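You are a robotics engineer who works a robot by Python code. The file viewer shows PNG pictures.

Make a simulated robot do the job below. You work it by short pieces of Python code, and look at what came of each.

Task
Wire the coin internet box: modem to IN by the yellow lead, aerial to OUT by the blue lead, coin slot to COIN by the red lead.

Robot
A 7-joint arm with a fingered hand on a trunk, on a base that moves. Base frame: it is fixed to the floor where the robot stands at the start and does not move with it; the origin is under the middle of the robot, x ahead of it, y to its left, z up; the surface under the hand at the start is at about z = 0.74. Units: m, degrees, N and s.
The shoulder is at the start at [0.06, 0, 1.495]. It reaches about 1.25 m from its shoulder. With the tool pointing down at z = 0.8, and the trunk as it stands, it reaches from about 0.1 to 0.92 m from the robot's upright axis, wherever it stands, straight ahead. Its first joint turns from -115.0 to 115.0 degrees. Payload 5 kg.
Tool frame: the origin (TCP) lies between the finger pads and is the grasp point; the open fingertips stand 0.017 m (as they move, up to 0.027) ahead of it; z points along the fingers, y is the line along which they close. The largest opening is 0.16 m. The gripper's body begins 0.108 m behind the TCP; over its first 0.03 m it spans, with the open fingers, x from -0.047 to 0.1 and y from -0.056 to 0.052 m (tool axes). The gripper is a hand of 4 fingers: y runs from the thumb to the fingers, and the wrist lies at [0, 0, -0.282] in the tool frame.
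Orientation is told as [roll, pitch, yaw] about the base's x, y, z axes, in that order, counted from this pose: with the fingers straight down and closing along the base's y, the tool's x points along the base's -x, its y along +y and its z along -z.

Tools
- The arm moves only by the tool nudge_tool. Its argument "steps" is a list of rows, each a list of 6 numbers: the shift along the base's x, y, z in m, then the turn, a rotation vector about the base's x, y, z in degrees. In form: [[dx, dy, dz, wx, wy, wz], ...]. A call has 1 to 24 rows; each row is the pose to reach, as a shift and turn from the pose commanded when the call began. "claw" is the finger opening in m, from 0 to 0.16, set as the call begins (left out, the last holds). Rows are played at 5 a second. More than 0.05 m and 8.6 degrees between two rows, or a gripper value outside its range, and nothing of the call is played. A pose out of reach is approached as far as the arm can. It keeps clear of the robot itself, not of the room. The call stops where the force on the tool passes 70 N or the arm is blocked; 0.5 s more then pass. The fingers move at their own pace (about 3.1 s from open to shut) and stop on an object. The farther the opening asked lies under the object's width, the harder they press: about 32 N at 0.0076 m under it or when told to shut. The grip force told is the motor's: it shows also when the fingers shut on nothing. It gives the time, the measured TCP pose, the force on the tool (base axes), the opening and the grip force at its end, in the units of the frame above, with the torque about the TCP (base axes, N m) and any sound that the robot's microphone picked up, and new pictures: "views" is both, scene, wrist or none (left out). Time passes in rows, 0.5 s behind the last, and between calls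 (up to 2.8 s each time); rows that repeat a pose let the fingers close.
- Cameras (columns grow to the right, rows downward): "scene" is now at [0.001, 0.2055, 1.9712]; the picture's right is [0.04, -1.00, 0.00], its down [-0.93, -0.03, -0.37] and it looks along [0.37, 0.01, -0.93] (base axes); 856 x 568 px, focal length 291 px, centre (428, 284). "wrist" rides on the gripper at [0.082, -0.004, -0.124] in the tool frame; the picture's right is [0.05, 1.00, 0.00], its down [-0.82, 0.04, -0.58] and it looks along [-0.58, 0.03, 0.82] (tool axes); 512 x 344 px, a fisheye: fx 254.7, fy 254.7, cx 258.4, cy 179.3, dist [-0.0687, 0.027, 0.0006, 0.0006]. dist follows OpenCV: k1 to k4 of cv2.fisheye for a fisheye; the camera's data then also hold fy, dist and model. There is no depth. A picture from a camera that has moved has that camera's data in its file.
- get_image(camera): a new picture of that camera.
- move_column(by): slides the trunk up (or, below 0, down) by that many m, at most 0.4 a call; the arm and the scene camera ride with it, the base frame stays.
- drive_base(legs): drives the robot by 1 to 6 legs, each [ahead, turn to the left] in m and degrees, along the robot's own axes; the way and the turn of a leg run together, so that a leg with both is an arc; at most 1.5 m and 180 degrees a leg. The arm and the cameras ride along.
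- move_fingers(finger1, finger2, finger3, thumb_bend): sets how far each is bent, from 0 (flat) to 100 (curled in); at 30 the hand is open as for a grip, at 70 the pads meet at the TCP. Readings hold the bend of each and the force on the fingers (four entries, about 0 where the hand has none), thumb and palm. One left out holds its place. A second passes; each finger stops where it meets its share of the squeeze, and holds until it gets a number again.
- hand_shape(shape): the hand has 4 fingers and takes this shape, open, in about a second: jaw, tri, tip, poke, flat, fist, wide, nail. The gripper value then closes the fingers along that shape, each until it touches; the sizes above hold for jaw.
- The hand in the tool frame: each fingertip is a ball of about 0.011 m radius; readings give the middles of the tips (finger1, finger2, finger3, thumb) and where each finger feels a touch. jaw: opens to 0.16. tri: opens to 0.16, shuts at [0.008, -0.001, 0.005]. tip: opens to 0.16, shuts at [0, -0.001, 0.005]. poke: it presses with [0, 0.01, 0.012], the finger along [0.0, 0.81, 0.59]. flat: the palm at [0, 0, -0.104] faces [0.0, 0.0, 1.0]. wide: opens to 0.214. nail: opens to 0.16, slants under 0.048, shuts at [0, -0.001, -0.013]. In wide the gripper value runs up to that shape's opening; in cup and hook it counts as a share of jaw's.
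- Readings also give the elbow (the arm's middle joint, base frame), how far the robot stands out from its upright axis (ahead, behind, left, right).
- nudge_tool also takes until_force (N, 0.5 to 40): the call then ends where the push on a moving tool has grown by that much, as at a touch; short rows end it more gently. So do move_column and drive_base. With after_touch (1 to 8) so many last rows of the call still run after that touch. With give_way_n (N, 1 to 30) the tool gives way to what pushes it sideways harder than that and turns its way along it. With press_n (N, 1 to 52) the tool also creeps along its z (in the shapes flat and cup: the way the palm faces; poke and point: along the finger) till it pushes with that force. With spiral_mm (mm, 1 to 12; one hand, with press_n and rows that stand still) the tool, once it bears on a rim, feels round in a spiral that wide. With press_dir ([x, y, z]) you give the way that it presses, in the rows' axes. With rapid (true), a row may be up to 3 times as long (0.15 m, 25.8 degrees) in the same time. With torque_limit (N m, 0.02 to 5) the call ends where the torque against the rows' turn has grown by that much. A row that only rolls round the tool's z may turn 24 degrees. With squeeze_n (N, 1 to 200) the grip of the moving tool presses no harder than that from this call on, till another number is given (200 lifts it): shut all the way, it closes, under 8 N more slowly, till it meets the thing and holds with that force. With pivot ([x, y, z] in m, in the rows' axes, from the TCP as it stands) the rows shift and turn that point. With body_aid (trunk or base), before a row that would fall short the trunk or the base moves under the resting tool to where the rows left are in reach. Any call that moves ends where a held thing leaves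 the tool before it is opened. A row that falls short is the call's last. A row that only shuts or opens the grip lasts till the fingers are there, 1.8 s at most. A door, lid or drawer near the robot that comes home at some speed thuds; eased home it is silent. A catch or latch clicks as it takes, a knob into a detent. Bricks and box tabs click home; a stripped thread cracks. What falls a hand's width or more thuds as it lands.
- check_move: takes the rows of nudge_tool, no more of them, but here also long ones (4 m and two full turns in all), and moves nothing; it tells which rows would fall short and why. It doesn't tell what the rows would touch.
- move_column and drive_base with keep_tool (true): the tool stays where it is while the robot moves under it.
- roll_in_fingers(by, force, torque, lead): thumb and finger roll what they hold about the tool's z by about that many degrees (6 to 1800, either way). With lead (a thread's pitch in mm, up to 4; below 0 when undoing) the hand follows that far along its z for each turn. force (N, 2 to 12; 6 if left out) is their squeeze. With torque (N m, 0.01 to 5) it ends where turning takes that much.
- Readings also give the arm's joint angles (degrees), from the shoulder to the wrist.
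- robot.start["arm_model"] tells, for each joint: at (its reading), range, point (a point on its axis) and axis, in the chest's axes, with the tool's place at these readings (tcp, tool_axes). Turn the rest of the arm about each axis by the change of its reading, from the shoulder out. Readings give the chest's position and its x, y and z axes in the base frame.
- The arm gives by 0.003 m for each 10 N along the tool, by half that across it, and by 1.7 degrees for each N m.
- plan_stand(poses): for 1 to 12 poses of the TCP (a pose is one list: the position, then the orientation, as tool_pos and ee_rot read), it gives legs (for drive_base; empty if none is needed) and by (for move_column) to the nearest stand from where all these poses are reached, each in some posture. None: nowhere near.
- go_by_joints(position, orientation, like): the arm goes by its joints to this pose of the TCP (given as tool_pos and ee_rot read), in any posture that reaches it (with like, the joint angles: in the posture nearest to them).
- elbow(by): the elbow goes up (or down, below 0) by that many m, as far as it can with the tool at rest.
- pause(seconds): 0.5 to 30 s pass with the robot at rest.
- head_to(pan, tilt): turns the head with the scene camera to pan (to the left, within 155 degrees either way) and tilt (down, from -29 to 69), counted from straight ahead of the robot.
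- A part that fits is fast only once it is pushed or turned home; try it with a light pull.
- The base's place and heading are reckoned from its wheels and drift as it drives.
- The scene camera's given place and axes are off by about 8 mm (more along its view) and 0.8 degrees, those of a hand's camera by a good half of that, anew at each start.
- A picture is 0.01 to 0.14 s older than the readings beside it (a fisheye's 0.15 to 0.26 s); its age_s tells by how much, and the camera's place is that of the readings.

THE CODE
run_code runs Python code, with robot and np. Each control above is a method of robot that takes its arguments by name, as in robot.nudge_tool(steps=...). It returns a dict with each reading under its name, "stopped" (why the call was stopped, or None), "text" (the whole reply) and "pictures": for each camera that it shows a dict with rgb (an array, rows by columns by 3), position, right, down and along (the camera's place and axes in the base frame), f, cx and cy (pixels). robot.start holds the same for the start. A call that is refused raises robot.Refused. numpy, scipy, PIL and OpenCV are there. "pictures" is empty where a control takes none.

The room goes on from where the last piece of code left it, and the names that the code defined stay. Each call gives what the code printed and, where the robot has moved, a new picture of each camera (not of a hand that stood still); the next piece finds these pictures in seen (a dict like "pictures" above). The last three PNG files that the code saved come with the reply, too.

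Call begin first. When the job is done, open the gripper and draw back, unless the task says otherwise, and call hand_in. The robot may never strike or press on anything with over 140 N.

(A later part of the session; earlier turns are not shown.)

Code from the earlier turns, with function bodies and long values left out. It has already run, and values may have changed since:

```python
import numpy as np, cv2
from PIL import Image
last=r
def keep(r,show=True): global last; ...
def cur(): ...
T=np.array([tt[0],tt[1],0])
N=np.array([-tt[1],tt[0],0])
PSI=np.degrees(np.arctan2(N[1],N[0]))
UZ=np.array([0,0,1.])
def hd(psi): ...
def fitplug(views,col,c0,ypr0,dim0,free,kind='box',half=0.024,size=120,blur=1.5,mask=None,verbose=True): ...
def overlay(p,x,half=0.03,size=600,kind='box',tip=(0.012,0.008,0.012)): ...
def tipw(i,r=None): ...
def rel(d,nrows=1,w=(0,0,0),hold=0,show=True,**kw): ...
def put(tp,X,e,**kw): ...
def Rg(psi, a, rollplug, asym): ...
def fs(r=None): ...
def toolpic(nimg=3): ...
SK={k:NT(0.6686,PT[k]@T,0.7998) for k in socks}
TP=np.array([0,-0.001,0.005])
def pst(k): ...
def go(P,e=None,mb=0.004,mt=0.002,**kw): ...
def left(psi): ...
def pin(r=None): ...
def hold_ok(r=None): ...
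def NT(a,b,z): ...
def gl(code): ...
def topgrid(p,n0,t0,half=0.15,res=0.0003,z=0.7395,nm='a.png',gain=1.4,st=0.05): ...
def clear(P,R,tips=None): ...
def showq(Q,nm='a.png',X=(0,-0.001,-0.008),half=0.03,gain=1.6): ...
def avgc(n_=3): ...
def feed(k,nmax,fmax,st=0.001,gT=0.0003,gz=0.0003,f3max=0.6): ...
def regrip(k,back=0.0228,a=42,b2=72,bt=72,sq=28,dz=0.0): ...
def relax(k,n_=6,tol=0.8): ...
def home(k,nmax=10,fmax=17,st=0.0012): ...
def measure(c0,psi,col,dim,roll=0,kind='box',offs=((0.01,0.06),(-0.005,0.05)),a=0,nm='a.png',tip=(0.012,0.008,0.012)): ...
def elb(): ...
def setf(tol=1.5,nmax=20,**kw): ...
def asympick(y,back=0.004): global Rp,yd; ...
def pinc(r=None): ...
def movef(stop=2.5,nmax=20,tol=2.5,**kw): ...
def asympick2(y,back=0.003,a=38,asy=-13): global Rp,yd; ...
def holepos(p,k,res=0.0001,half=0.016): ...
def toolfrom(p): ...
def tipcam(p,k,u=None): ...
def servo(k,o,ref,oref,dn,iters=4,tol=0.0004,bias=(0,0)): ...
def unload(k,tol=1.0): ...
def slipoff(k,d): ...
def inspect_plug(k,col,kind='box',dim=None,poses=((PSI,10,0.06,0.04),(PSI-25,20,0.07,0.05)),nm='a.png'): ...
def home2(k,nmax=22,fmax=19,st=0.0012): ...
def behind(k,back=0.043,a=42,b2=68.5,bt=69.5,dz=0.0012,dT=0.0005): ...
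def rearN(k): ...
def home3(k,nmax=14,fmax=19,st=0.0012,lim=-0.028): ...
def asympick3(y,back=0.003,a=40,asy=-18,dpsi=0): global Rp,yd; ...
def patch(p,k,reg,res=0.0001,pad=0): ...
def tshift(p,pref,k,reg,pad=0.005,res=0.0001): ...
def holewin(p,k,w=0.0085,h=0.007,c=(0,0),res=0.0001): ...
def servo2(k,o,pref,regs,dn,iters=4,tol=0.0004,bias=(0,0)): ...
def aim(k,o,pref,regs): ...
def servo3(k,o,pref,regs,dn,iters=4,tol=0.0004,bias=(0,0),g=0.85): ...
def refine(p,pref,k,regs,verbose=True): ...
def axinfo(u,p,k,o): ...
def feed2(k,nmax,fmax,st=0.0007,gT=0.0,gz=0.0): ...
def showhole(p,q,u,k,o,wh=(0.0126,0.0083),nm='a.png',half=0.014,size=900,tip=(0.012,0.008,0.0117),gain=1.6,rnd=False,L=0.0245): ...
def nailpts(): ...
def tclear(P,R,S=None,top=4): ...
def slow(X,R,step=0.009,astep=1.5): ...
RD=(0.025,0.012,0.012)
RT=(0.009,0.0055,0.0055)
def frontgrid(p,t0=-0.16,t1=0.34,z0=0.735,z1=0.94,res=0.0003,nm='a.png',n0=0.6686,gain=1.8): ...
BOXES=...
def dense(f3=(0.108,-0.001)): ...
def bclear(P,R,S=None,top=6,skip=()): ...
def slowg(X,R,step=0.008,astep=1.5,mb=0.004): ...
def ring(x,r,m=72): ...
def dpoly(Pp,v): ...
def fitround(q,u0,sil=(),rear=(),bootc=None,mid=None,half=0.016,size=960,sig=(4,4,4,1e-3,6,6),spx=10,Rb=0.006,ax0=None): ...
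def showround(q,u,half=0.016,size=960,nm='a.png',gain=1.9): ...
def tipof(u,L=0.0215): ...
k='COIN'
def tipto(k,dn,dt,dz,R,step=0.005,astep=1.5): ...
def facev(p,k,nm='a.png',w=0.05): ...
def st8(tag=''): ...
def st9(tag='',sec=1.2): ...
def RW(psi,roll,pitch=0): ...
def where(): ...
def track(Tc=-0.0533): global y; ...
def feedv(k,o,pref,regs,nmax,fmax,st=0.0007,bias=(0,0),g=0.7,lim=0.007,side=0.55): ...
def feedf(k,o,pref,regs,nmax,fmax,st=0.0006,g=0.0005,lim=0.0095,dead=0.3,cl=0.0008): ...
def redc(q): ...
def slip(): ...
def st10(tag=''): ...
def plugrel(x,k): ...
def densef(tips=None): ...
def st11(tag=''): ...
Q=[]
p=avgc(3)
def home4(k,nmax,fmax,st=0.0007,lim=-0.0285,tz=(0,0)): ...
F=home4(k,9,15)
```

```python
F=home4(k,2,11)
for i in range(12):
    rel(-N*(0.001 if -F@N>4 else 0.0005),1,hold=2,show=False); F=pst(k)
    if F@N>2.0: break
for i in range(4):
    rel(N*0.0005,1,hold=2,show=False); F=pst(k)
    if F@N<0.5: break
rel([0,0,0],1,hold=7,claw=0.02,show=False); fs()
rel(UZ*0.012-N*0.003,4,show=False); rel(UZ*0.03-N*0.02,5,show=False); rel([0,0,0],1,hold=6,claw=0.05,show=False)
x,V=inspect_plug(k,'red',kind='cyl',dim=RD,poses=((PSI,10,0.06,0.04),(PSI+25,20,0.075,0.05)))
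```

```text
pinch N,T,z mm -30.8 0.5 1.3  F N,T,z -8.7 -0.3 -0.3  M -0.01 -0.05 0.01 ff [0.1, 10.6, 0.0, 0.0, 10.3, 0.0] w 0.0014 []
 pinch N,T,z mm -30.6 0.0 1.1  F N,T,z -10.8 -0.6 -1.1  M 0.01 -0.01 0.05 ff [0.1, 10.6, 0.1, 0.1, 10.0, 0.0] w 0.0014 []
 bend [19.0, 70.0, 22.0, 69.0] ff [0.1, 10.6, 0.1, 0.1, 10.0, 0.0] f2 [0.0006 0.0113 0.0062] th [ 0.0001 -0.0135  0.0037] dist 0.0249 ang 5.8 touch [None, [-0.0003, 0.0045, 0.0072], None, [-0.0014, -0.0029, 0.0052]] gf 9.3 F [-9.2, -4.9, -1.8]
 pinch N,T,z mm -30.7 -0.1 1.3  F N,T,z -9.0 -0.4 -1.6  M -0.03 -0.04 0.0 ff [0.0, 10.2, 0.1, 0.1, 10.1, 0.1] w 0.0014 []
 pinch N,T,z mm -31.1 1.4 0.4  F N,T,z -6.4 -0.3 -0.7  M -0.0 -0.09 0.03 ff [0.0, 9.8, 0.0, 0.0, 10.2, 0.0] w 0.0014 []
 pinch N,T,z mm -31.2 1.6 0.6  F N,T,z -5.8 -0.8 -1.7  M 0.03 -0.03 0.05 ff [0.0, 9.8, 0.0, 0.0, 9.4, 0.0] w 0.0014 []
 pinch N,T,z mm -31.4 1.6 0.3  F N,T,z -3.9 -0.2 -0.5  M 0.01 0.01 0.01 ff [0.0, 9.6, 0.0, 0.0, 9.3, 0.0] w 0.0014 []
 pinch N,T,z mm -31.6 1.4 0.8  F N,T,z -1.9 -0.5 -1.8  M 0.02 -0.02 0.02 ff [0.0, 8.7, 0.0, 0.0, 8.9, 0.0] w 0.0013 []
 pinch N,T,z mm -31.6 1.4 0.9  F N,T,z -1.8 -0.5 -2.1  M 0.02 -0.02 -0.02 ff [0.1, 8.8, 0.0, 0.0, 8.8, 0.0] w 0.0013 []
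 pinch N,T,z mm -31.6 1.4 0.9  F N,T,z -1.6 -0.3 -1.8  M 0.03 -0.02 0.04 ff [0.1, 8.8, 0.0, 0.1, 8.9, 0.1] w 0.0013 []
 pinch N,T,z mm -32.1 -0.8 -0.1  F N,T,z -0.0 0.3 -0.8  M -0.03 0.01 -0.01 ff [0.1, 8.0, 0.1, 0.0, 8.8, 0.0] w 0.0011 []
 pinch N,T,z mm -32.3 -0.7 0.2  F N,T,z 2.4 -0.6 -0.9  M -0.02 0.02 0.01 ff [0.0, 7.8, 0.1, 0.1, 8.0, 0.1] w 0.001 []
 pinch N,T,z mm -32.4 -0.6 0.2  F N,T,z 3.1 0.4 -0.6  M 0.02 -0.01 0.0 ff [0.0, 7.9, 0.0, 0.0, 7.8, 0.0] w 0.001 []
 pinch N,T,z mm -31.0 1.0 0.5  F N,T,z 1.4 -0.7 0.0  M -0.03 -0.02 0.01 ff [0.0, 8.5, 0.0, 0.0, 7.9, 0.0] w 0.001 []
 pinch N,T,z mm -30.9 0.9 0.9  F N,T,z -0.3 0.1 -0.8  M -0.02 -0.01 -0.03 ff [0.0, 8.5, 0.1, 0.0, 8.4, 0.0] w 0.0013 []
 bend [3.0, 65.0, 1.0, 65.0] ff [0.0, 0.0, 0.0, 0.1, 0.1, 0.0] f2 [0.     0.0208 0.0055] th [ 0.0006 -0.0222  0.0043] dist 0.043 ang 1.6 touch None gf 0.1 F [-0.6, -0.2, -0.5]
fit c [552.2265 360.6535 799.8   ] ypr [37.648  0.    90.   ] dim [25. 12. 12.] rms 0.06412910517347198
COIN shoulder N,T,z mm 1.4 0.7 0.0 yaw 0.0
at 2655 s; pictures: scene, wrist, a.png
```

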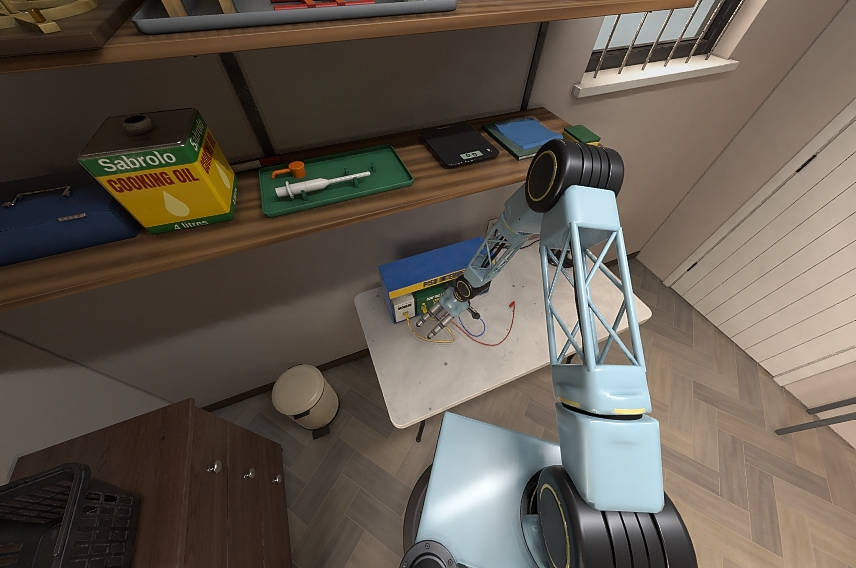

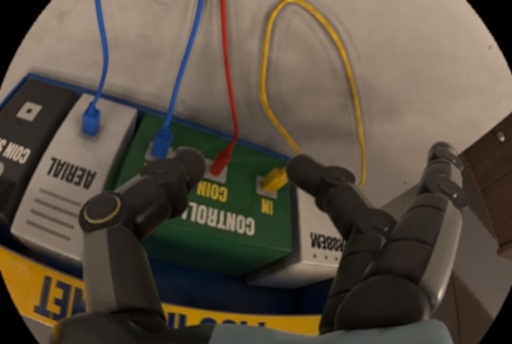

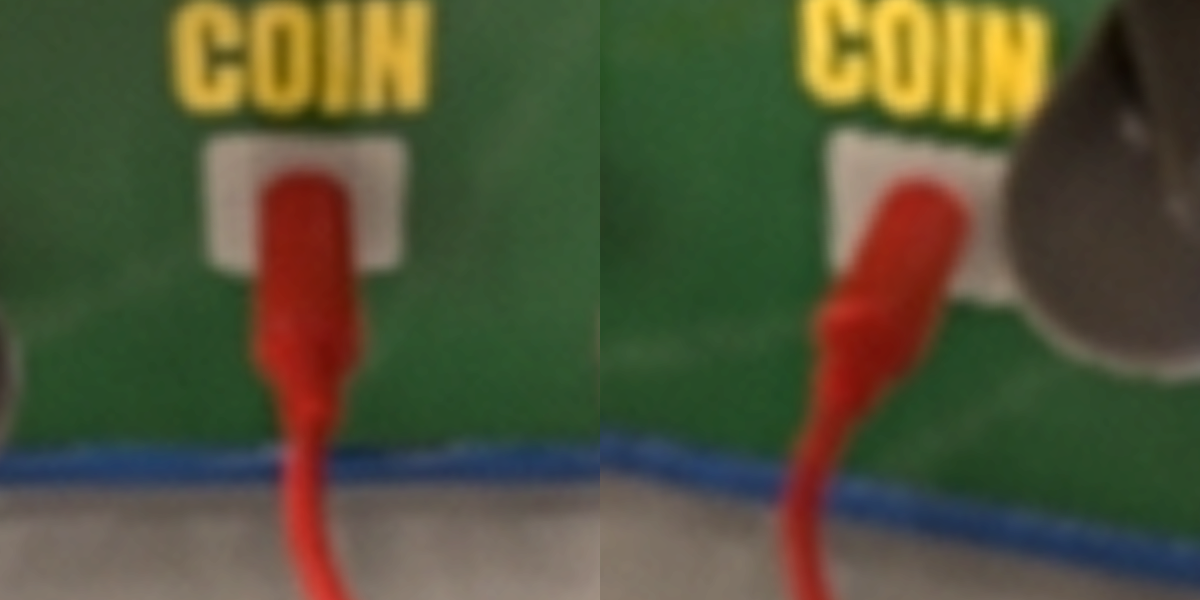

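```python
s=seen['scene']; 
def scene2tab(s,u,v,z=0.746):
    d=np.array(s['along'])+np.array(s['right'])*(u-s['cx'])/s['f']+np.array(s['down'])*(v-s['cy'])/s['f']; o=np.array(s['position']); X=o+d*(z-o[2])/d[2]; return X
Xr=scene2tab(s,512,304); print(Xr@N,Xr@T)
go(NT(0.50,0.20,0.90),Rg(PSI,20,0,0),show=False); elb()
go(NT(0.53,0.38,0.86),Rg(PSI,10,0,0),show=False); elb(); keep(robot.pause(seconds=0.6),False)
p=avgc(3); topgrid(p,0.48,0.30,half=0.22,res=0.0004)
```

```text
0.5775201654948003 0.38448389521287346
elbow N,T,z 0.288 0.186 1.616 joints [-3.2, 52.6, 7.1, 119.8, -27.2, -10.7, -93.5]
elbow N,T,z 0.234 0.312 1.523 joints [14.2, 64.4, 19.2, 92.9, -33.5, 19.7, -103.1]
at 2659 s; pictures: scene, wrist, a.png
```

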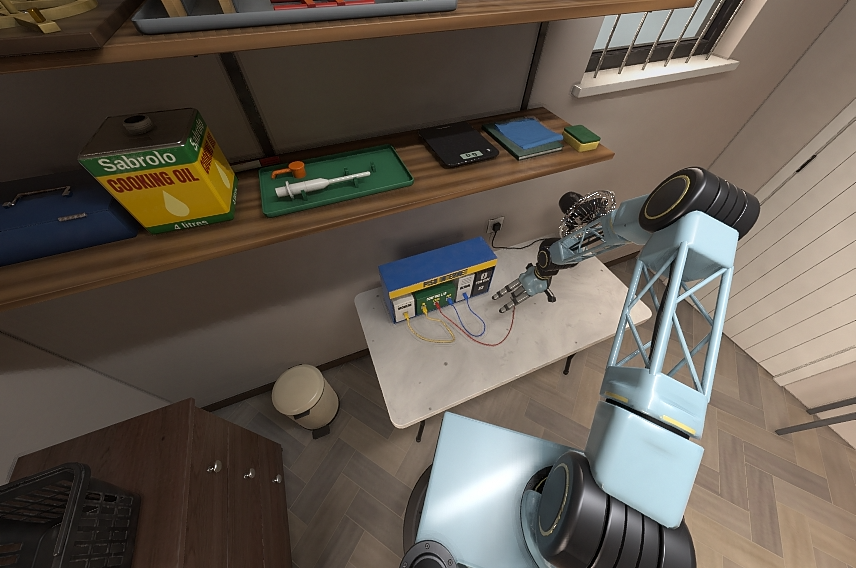

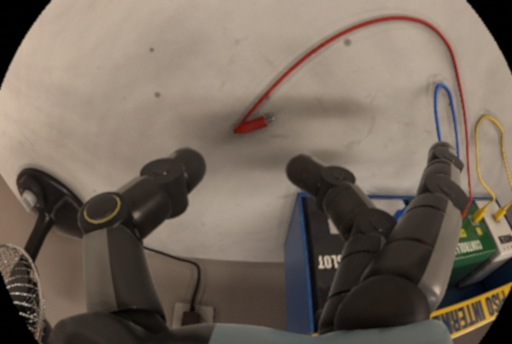

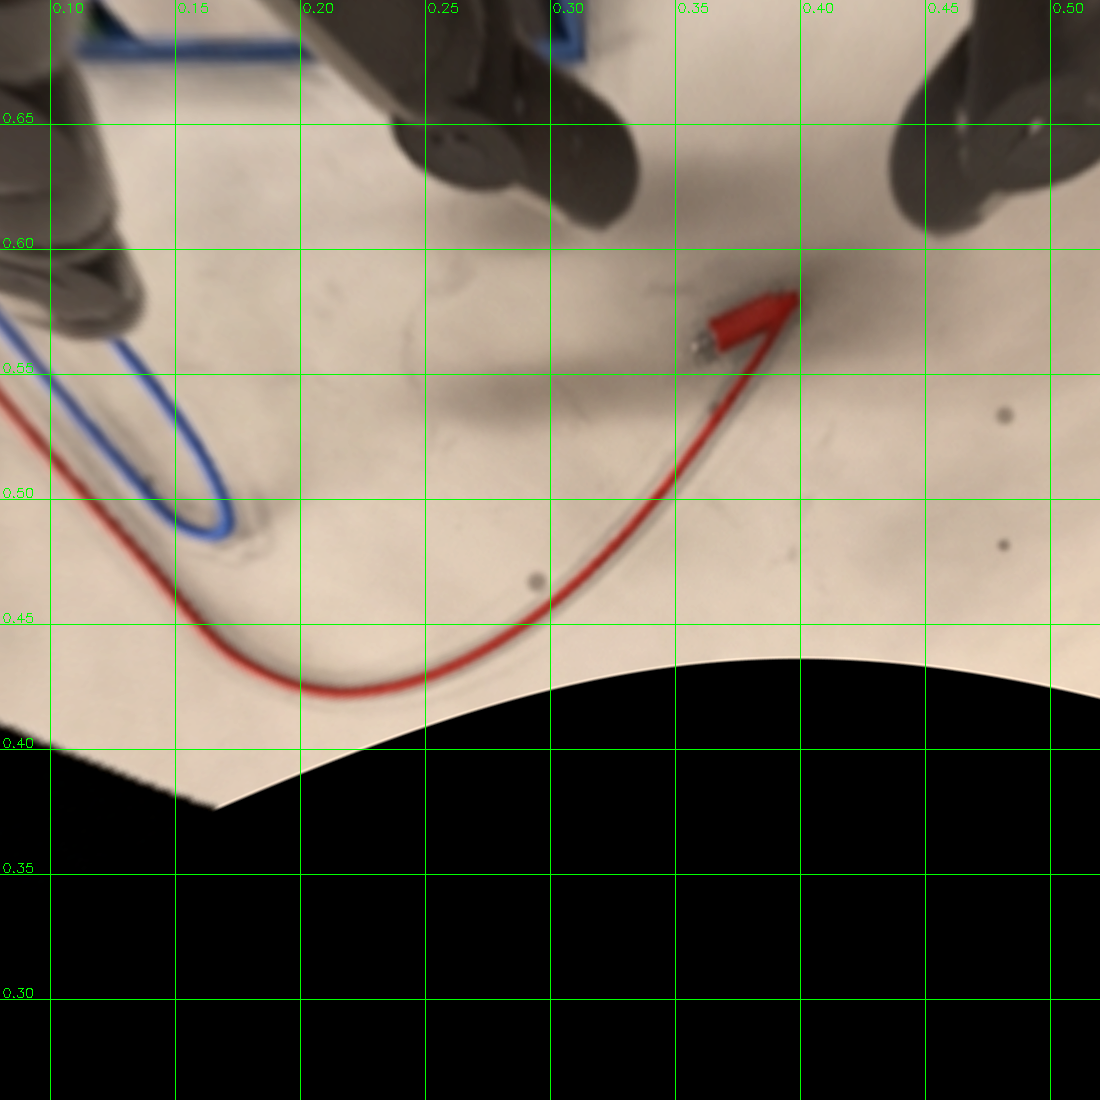

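```python
V=[]
for P_,R_ in ((NT(0.575,0.385,0.80),Rg(PSI,0,0,0)),(NT(0.57,0.40,0.81),Rg(PSI+30,10,0,0))):
    go(P_,R_,show=False); keep(robot.pause(seconds=0.6),False); V.append(avgc(3)); elb()
y=fitplug(V,'red',NT(0.569,0.378,0.7462),[153,0,0],RD,[0,1,3],kind='cyl'); print(y[:3]@N,y[:3]@T)
Image.fromarray(np.hstack([overlay(p,y,size=600,half=0.04,kind='cyl',tip=RT) for p in V])).save('a.png')
topgrid(V[0],0.55,0.37,half=0.07,res=0.00015,z=0.743,nm='b.png',st=0.01)
```

```text
elbow N,T,z 0.288 0.294 1.433 joints [8.1, 74.7, 18.8, 75.0, -32.2, 35.2, -103.5]
elbow N,T,z 0.22 0.358 1.424 joints [20.0, 76.4, 30.8, 78.3, -40.3, 32.2, -135.0]
fit c [679.0237  47.2576 746.2   ] ypr [150.5968   0.       0.    ] dim [25. 12. 12.] rms 0.23680707045348165
566.5015464213889 377.3359714972904
at 2663 s; pictures: scene, wrist, a.png, b.png
```

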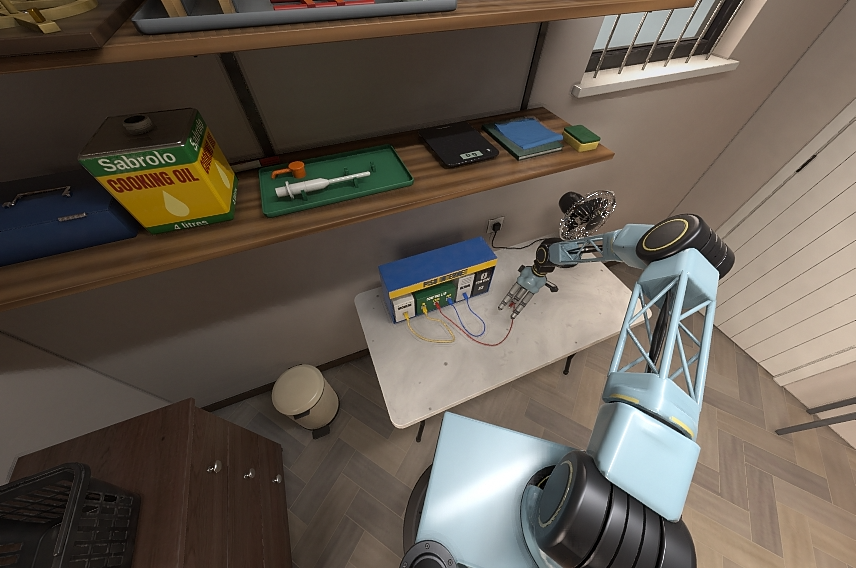

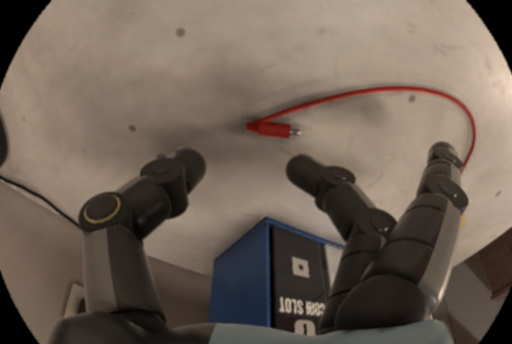

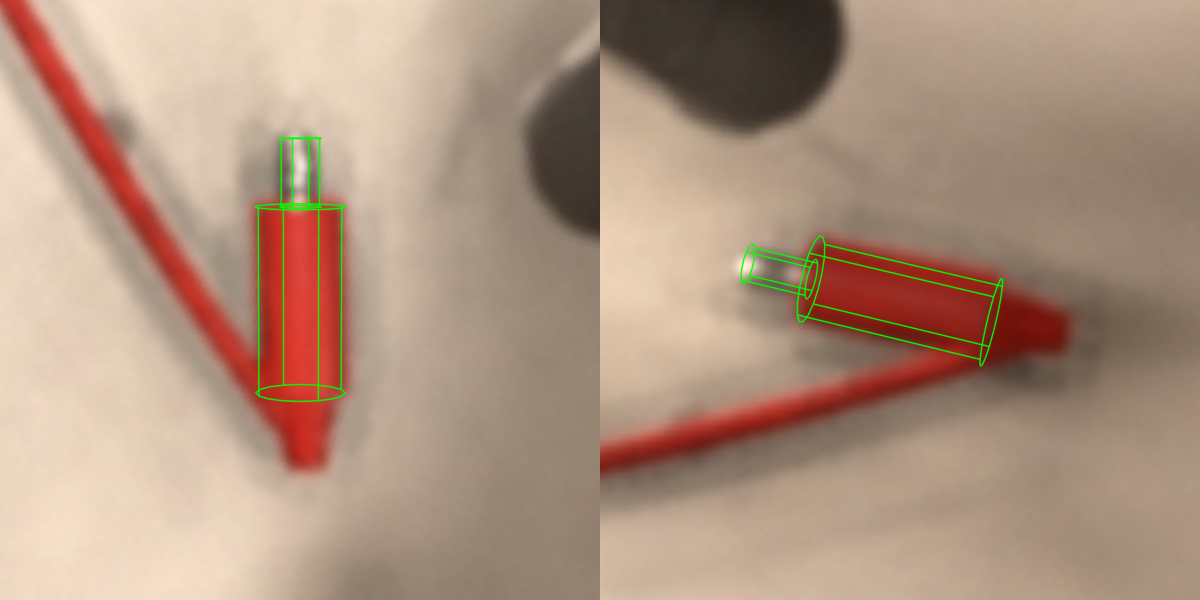

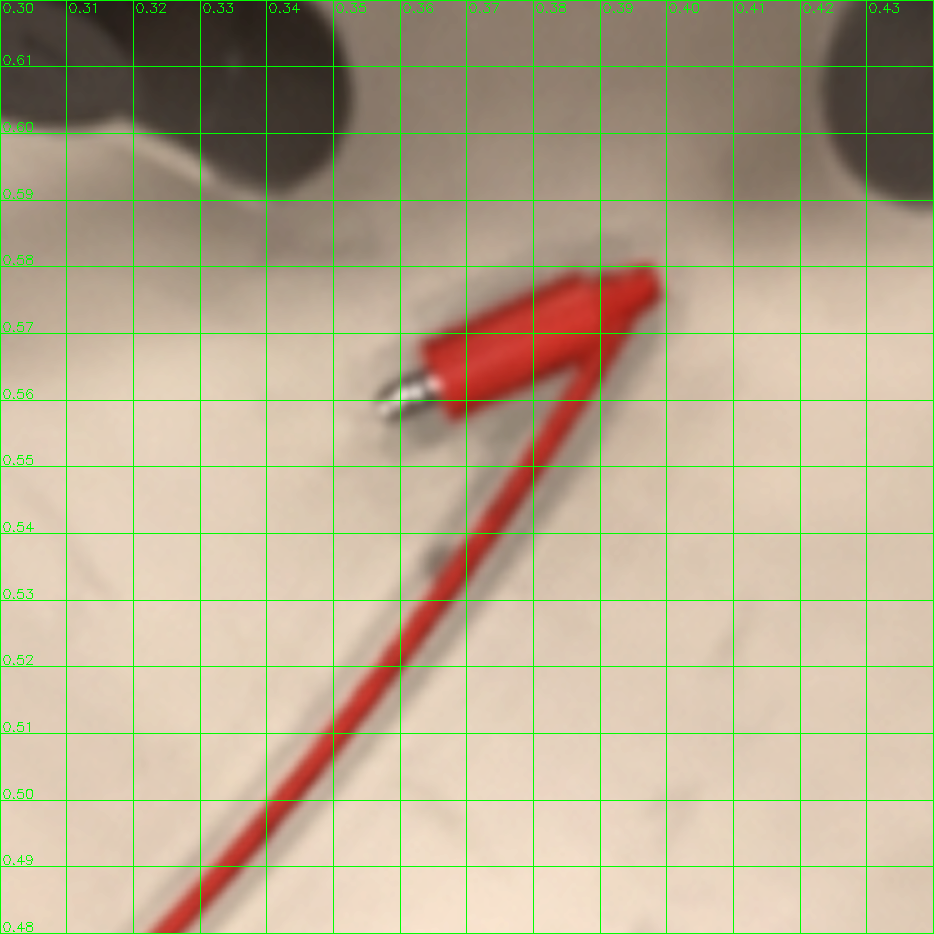

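```python
import inspect
s=robot.get_image(camera='scene'); 
print(s.keys())
sp=s['pictures']['scene'] if 'pictures' in s else s
Image.fromarray(cv2.resize(sp['rgb'],None,fx=1.8,fy=1.8,interpolation=cv2.INTER_CUBIC)).save('s.png')
p=avgc(3); topgrid(p,0.55,0.36,half=0.15,res=0.0003,nm='a.png')
Image.fromarray(cv2.resize(p['rgb'],None,fx=2,fy=2,interpolation=cv2.INTER_CUBIC)).save('w.png')
print(y); fs(); elb()
```

```text
dict_keys(['stopped', 'text', 'taken', 'pictures'])
[679.0237  47.2576 746.2    150.5968   0.       0.      25.      12.      12.    ]
 bend [2.0, 58.0, 1.0, 57.0] ff [0.0, 0.1, 0.0, 0.0, 0.0, 0.0] f2 [-0.0002  0.0353  0.0061] th [ 0.0003 -0.0379  0.004 ] dist 0.0732 ang 1.6 touch None gf 0.1 F [-0.1, 0.8, 0.2]
elbow N,T,z 0.22 0.358 1.424 joints [20.0, 76.4, 30.8, 78.3, -40.3, 32.2, -135.0]
at 2663 s; pictures: s.png, a.png, w.png
```

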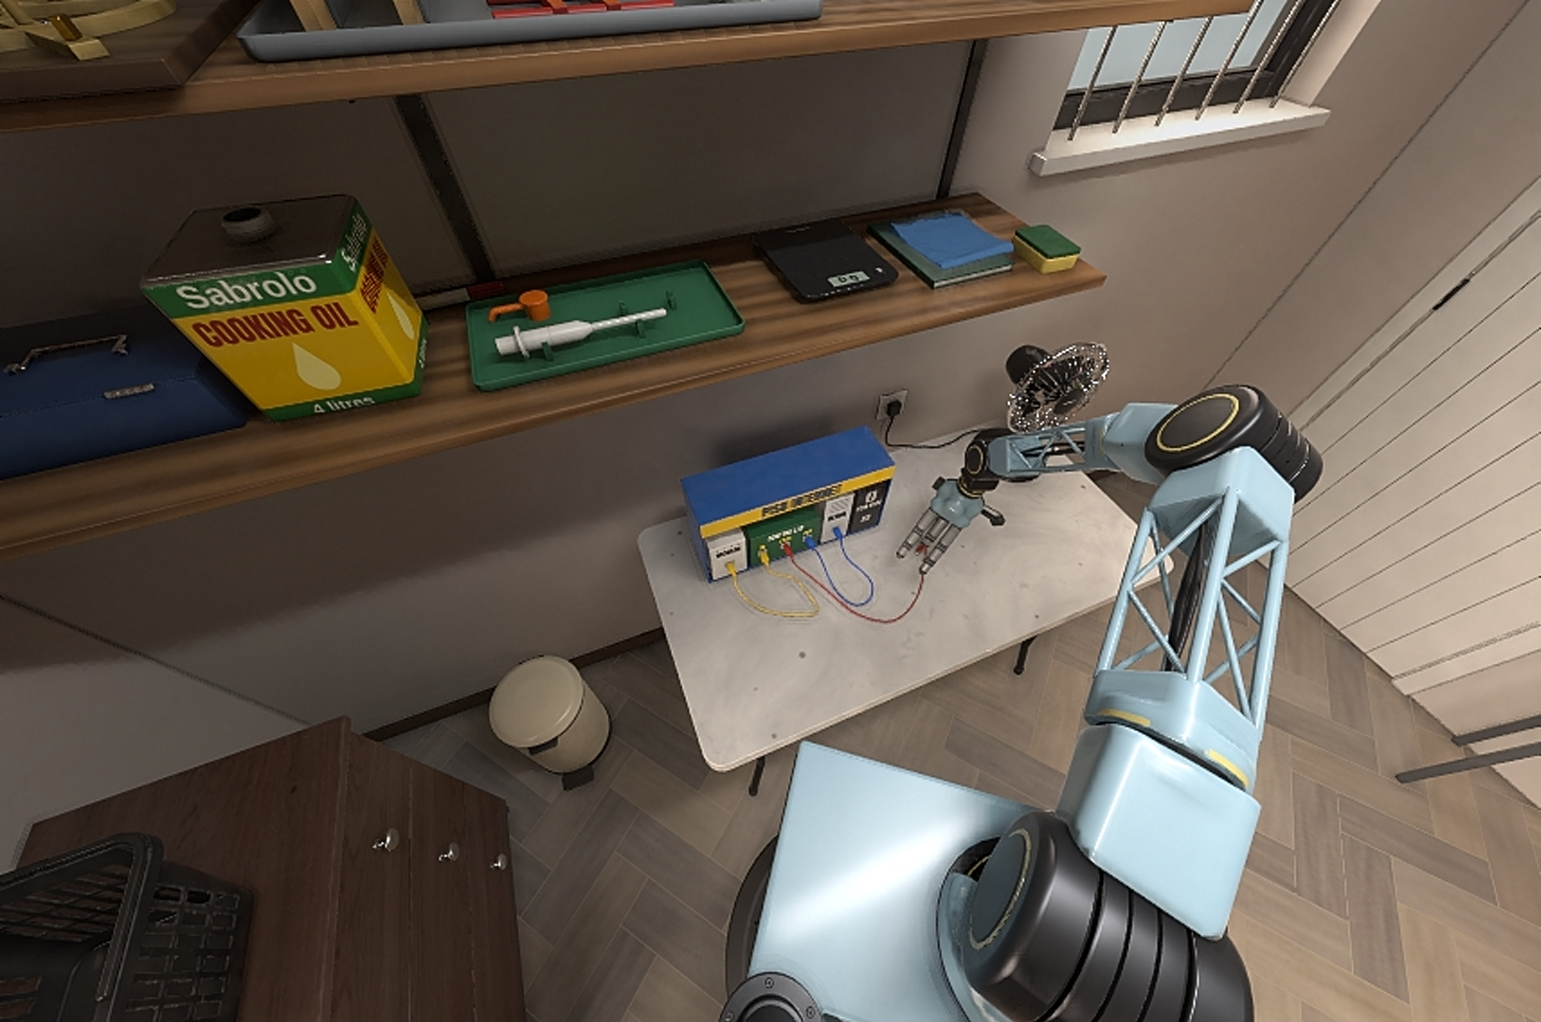

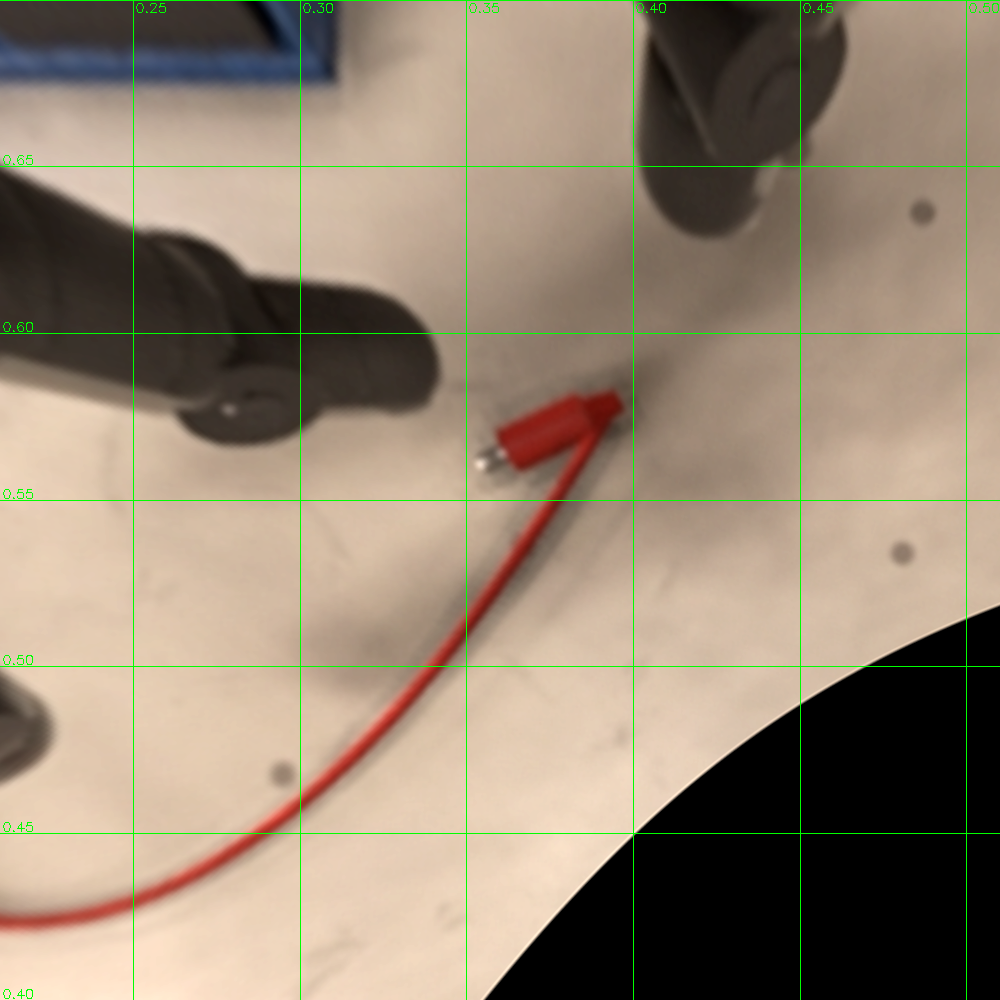

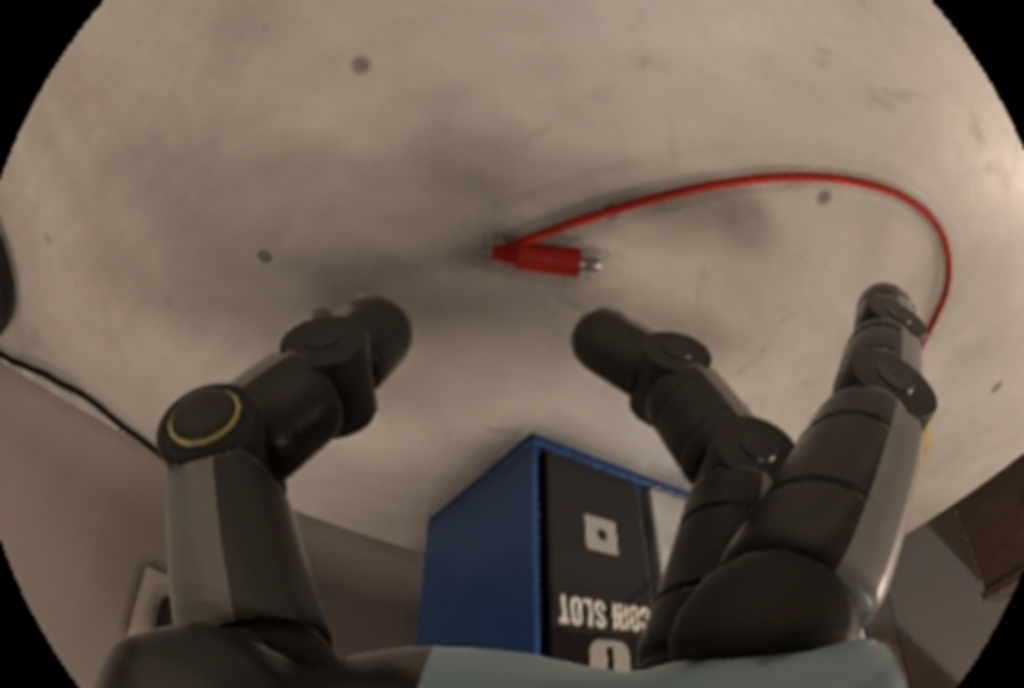

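```python
k='slot'
BOXES['pCOIN']=([0.6436,SK['COIN']@T-0.006,0.793],[0.6686,SK['COIN']@T+0.006,0.806])
BOXES['bCOIN']=([0.6316,SK['COIN']@T-0.004,0.7955],[0.6686,SK['COIN']@T+0.004,0.8035])
def thto(X,R,**kw):
    return put(np.array(last['fingertips'][3]),X,R,**kw)
Rp1=Rg(66,5,4,0)
c_=y[:3]/1000; X=c_+hd(y[3])*0.036+left(y[3])*0.019; X[2]=0.775
thto(X,Rp1,show=False); where()
X[2]=0.760; thto(X,Rp1,show=False,step=0.004,mt=-0.02); where()
r=rel([0,0,-0.008],16,until_force=1.2,show=False); print(r['stopped']); where(); fs()
rel([0,0,0.0015],2,hold=2,show=False); keep(robot.pause(seconds=0.6),False); where(); fs(); elb()
p=avgc(3); topgrid(p,0.565,0.37,half=0.07,res=0.00016,nm='a.png',st=0.02,z=0.744)
```

```text
f2,th N,T,z [(0.5023, 0.2869, 0.7788), (0.5363, 0.3518, 0.7762)]
  f2,th N,T,z [(0.4992, 0.2882, 0.7616), (0.5335, 0.3528, 0.7582)]
stopped in row 10: the force on the tool changed by as much as was asked; the commanded pose now lies on the row's line, as far along as the tool got
  f2,th N,T,z [(0.4999, 0.2876, 0.758), (0.5341, 0.3523, 0.7546)]
 bend [2.0, 58.0, 1.0, 57.0] ff [0.0, 0.0, 0.1, 0.0, 0.7, 0.1] f2 [-0.0002  0.0353  0.0061] th [ 0.0003 -0.0379  0.004 ] dist 0.0732 ang 1.6 touch [None, None, None, [0.0068, -0.0419, 0.0182]] gf 0.0 F [-0.6, 0.1, 0.1]
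  f2,th N,T,z [(0.4995, 0.2876, 0.7602), (0.5338, 0.3522, 0.7568)]
 bend [2.0, 58.0, 1.0, 57.0] ff [0.0, 0.0, 0.0, 0.0, 0.0, 0.0] f2 [-0.0002  0.0353  0.0061] th [ 0.0003 -0.0379  0.004 ] dist 0.0732 ang 1.6 touch None gf 0.1 F [0.4, -0.5, -0.3]
elbow N,T,z 0.248 0.333 1.432 joints [15.0, 75.7, 24.9, 87.0, -41.3, 28.0, -125.7]
at 2669 s; pictures: scene, wrist, a.png
```

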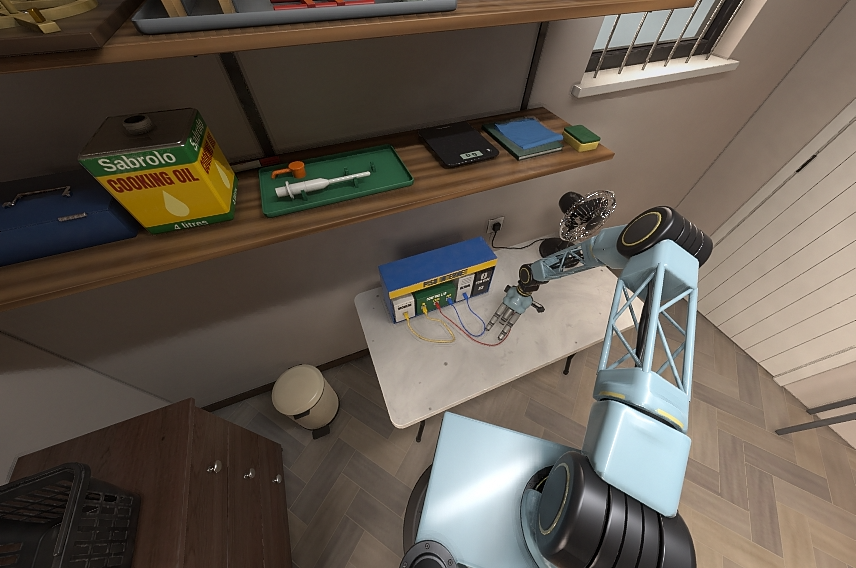

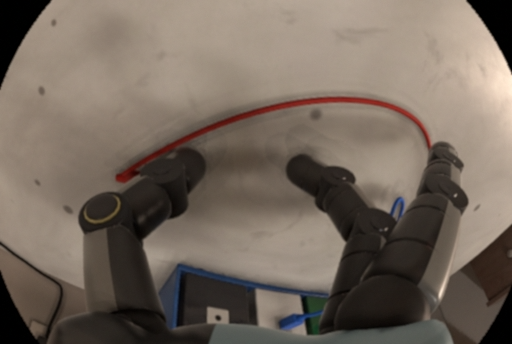

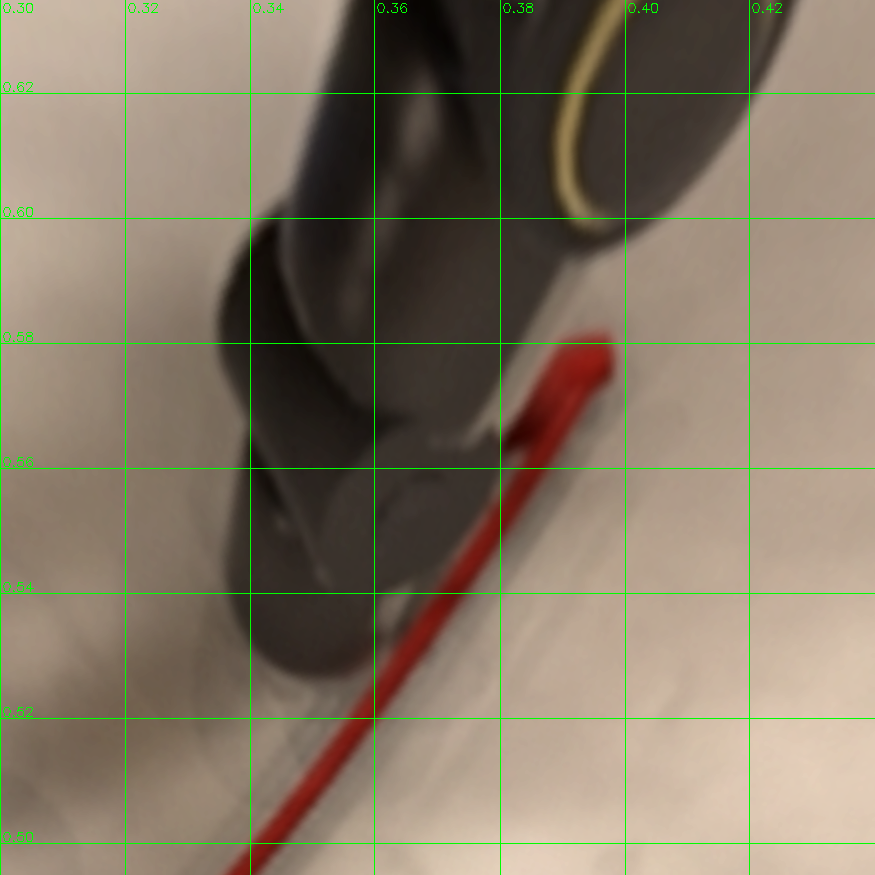

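```python
def thpath(pts,z,R=None,step=0.003):
    # thumb ball through N,T points at height z, orientation kept
    P0_,R_=cur(); t0=tipw(3); rows=[]; prev=t0
    for q in pts:
        X=NT(q[0],q[1],z) if len(q)==2 else np.array(q); m=max(1,int(np.ceil(np.linalg.norm(X-prev)/step)))
        for i in range(m): rows.append(prev+(X-prev)*(i+1)/m)
        prev=X
    while rows:
        ch=rows[:22]; rows=rows[22:]; t0=tipw(3)
        st=[[float(v) for v in list(q-t0)+[0,0,0]] for q in ch]; st+=[st[-1]]*2
        r=robot.nudge_tool(steps=st,until_force=3); keep(r,False); where()
        if r['stopped']: print(r['stopped']); fs(); break
Bp=NT(0.574,0.392,0.7560)
pts=[NT(0.546,0.366,0.756)]+[Bp+hd(a_)*r_ for a_,r_ in ((175,0.032),(165,0.029),(150,0.028),(135,0.028),(120,0.028),(105,0.028))]
thpath(pts,0.756)
rel(hd(200)*0.004+UZ*0.004,2,show=False); rel(UZ*0.04,6,show=False)
go(NT(0.585,0.385,0.81),Rg(60,5,0,0),show=False); keep(robot.pause(seconds=0.6),False)
p=avgc(3); topgrid(p,0.565,0.37,half=0.1,res=0.00022,nm='a.png',st=0.02,z=0.744)
```

```text
f2,th N,T,z [(0.5436, 0.2988, 0.7593), (0.5779, 0.3634, 0.7559)]
  f2,th N,T,z [(0.5513, 0.3013, 0.7594), (0.5857, 0.3659, 0.756)]
at 2679 s; pictures: scene, wrist, a.png
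```

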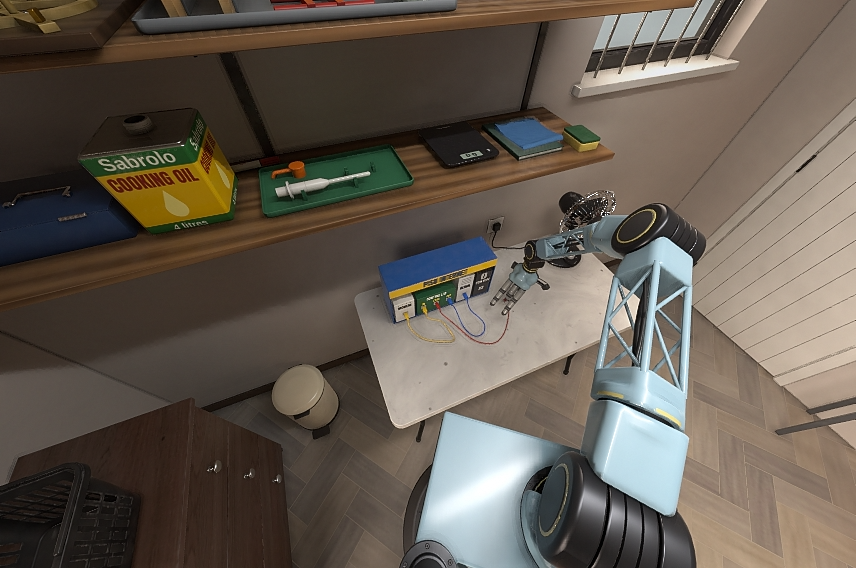

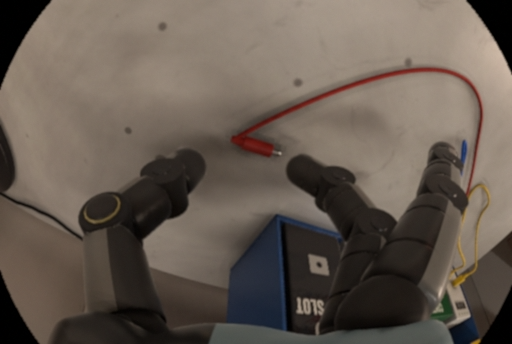

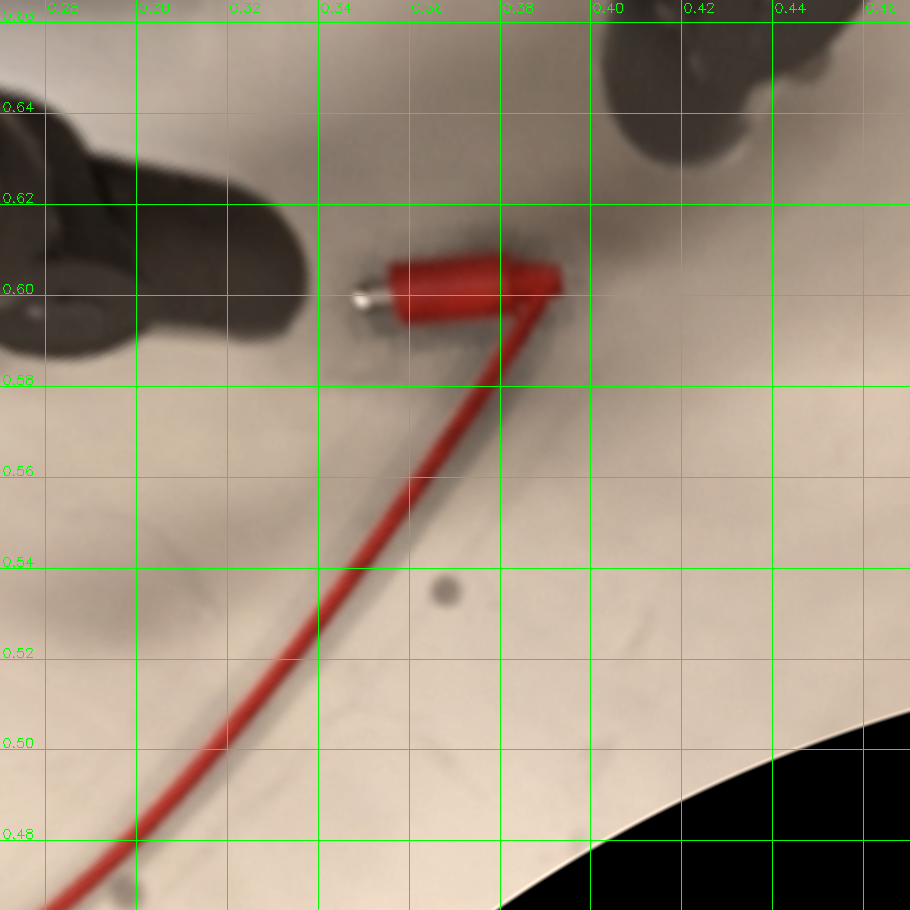

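```python
Rp1=Rg(62,4,3,0)
X=NT(0.565,0.340,0.775); thto(X,Rp1,show=False); 
X[2]=0.760; thto(X,Rp1,show=False,step=0.004,mt=-0.02); where()
r=rel([0,0,-0.007],14,until_force=1.0,show=False); print(r['stopped']); where(); zt=tipw(3)[2]
rel([0,0,0.0010],2,hold=2,show=False); keep(robot.pause(seconds=0.6),False); where(); fs()
thpath([(0.545,0.365),(0.52,0.39)],zt+0.0008)
keep(robot.pause(seconds=0.6),False); fs()
p=avgc(3); topgrid(p,0.53,0.37,half=0.1,res=0.00022,nm='a.png',st=0.02,z=0.744)
```

```text
f2,th N,T,z [(0.5364, 0.2728, 0.7607), (0.566, 0.3398, 0.7589)]
stopped in row 10: the force on the tool changed by as much as was asked; the commanded pose now lies on the row's line, as far along as the tool got
  f2,th N,T,z [(0.5362, 0.2734, 0.7566), (0.566, 0.3388, 0.7553)]
  f2,th N,T,z [(0.5353, 0.2734, 0.758), (0.5653, 0.3388, 0.7567)]
 bend [2.0, 58.0, 1.0, 57.0] ff [0.0, 0.1, 0.1, 0.1, 0.1, 0.0] f2 [-0.0002  0.0353  0.0061] th [-0.0006 -0.0366  0.0038] dist 0.0719 ang 1.8 touch None gf 0.1 F [0.6, -0.1, -0.4]
  f2,th N,T,z [(0.4956, 0.3197, 0.7571), (0.5256, 0.3851, 0.7558)]
  f2,th N,T,z [(0.4903, 0.3249, 0.7576), (0.5203, 0.3903, 0.7563)]
 bend [2.0, 58.0, 1.0, 57.0] ff [0.0, 0.0, 0.1, 0.1, 0.0, 0.0] f2 [-0.0002  0.0353  0.0061] th [-0.0006 -0.0366  0.0038] dist 0.0719 ang 1.8 touch None gf 0.0 F [0.6, 0.6, 0.1]
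at 2693 s; pictures: scene, wrist, a.png
```

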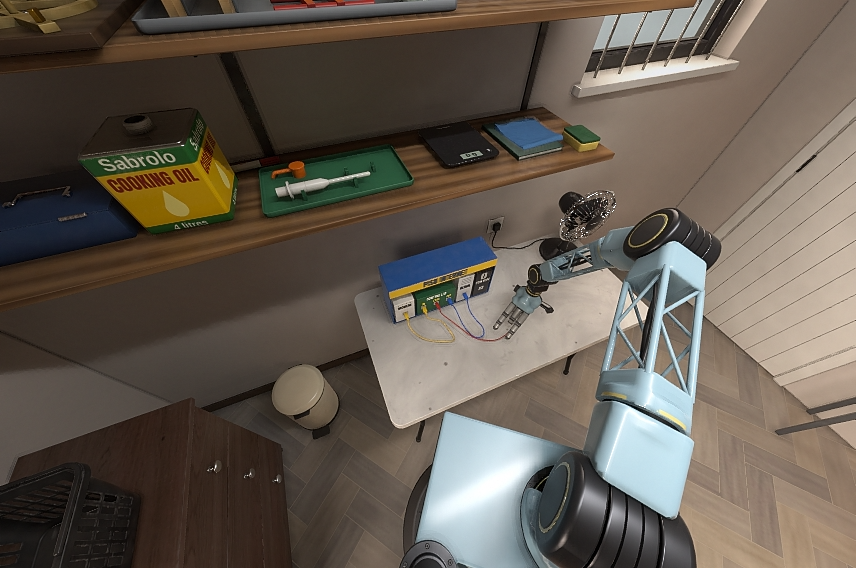

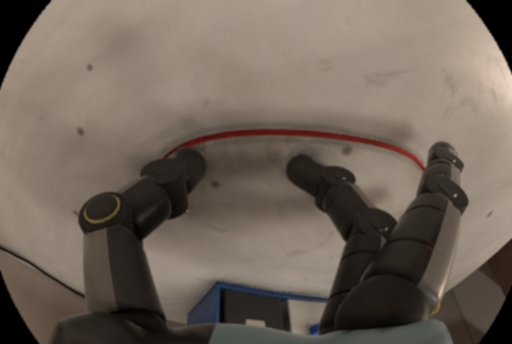

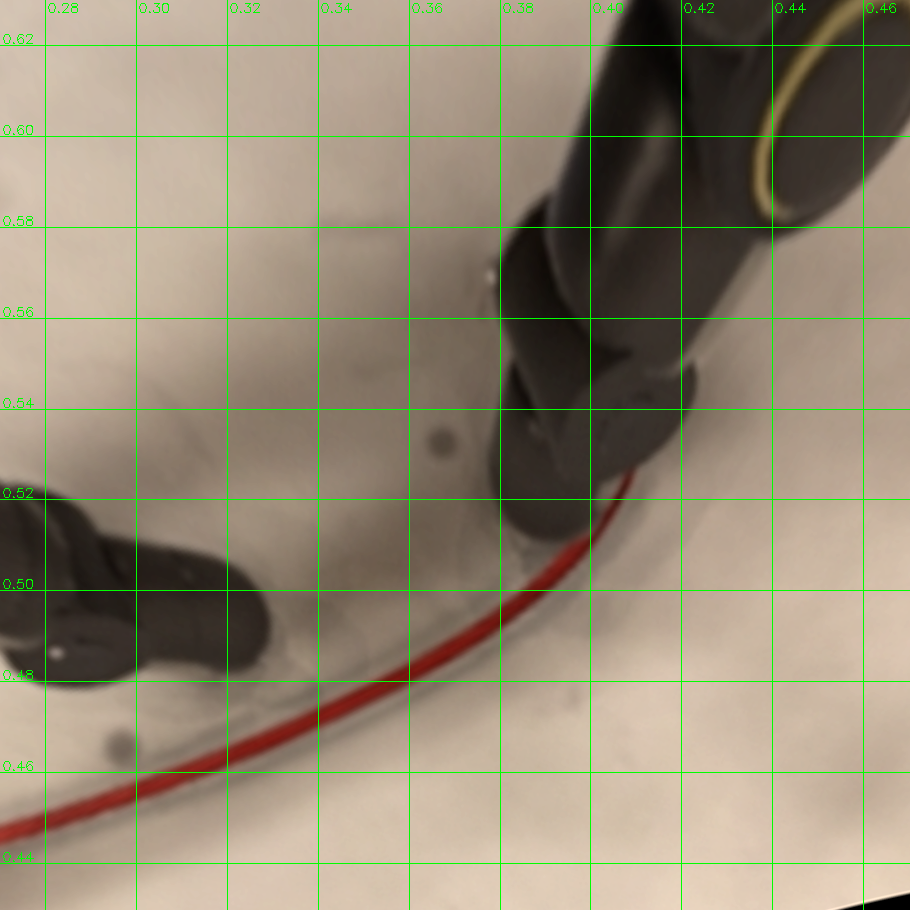

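```python
rel(hd(90)*0.004+UZ*0.004,2,show=False); rel(UZ*0.04,6,show=False)
go(NT(0.565,0.39,0.81),Rg(50,5,0,0),show=False); keep(robot.pause(seconds=0.6),False)
p=avgc(3); topgrid(p,0.54,0.38,half=0.1,res=0.00022,nm='a.png',st=0.02,z=0.744)
```

```text
at 2697 s; pictures: scene, wrist, a.png
```

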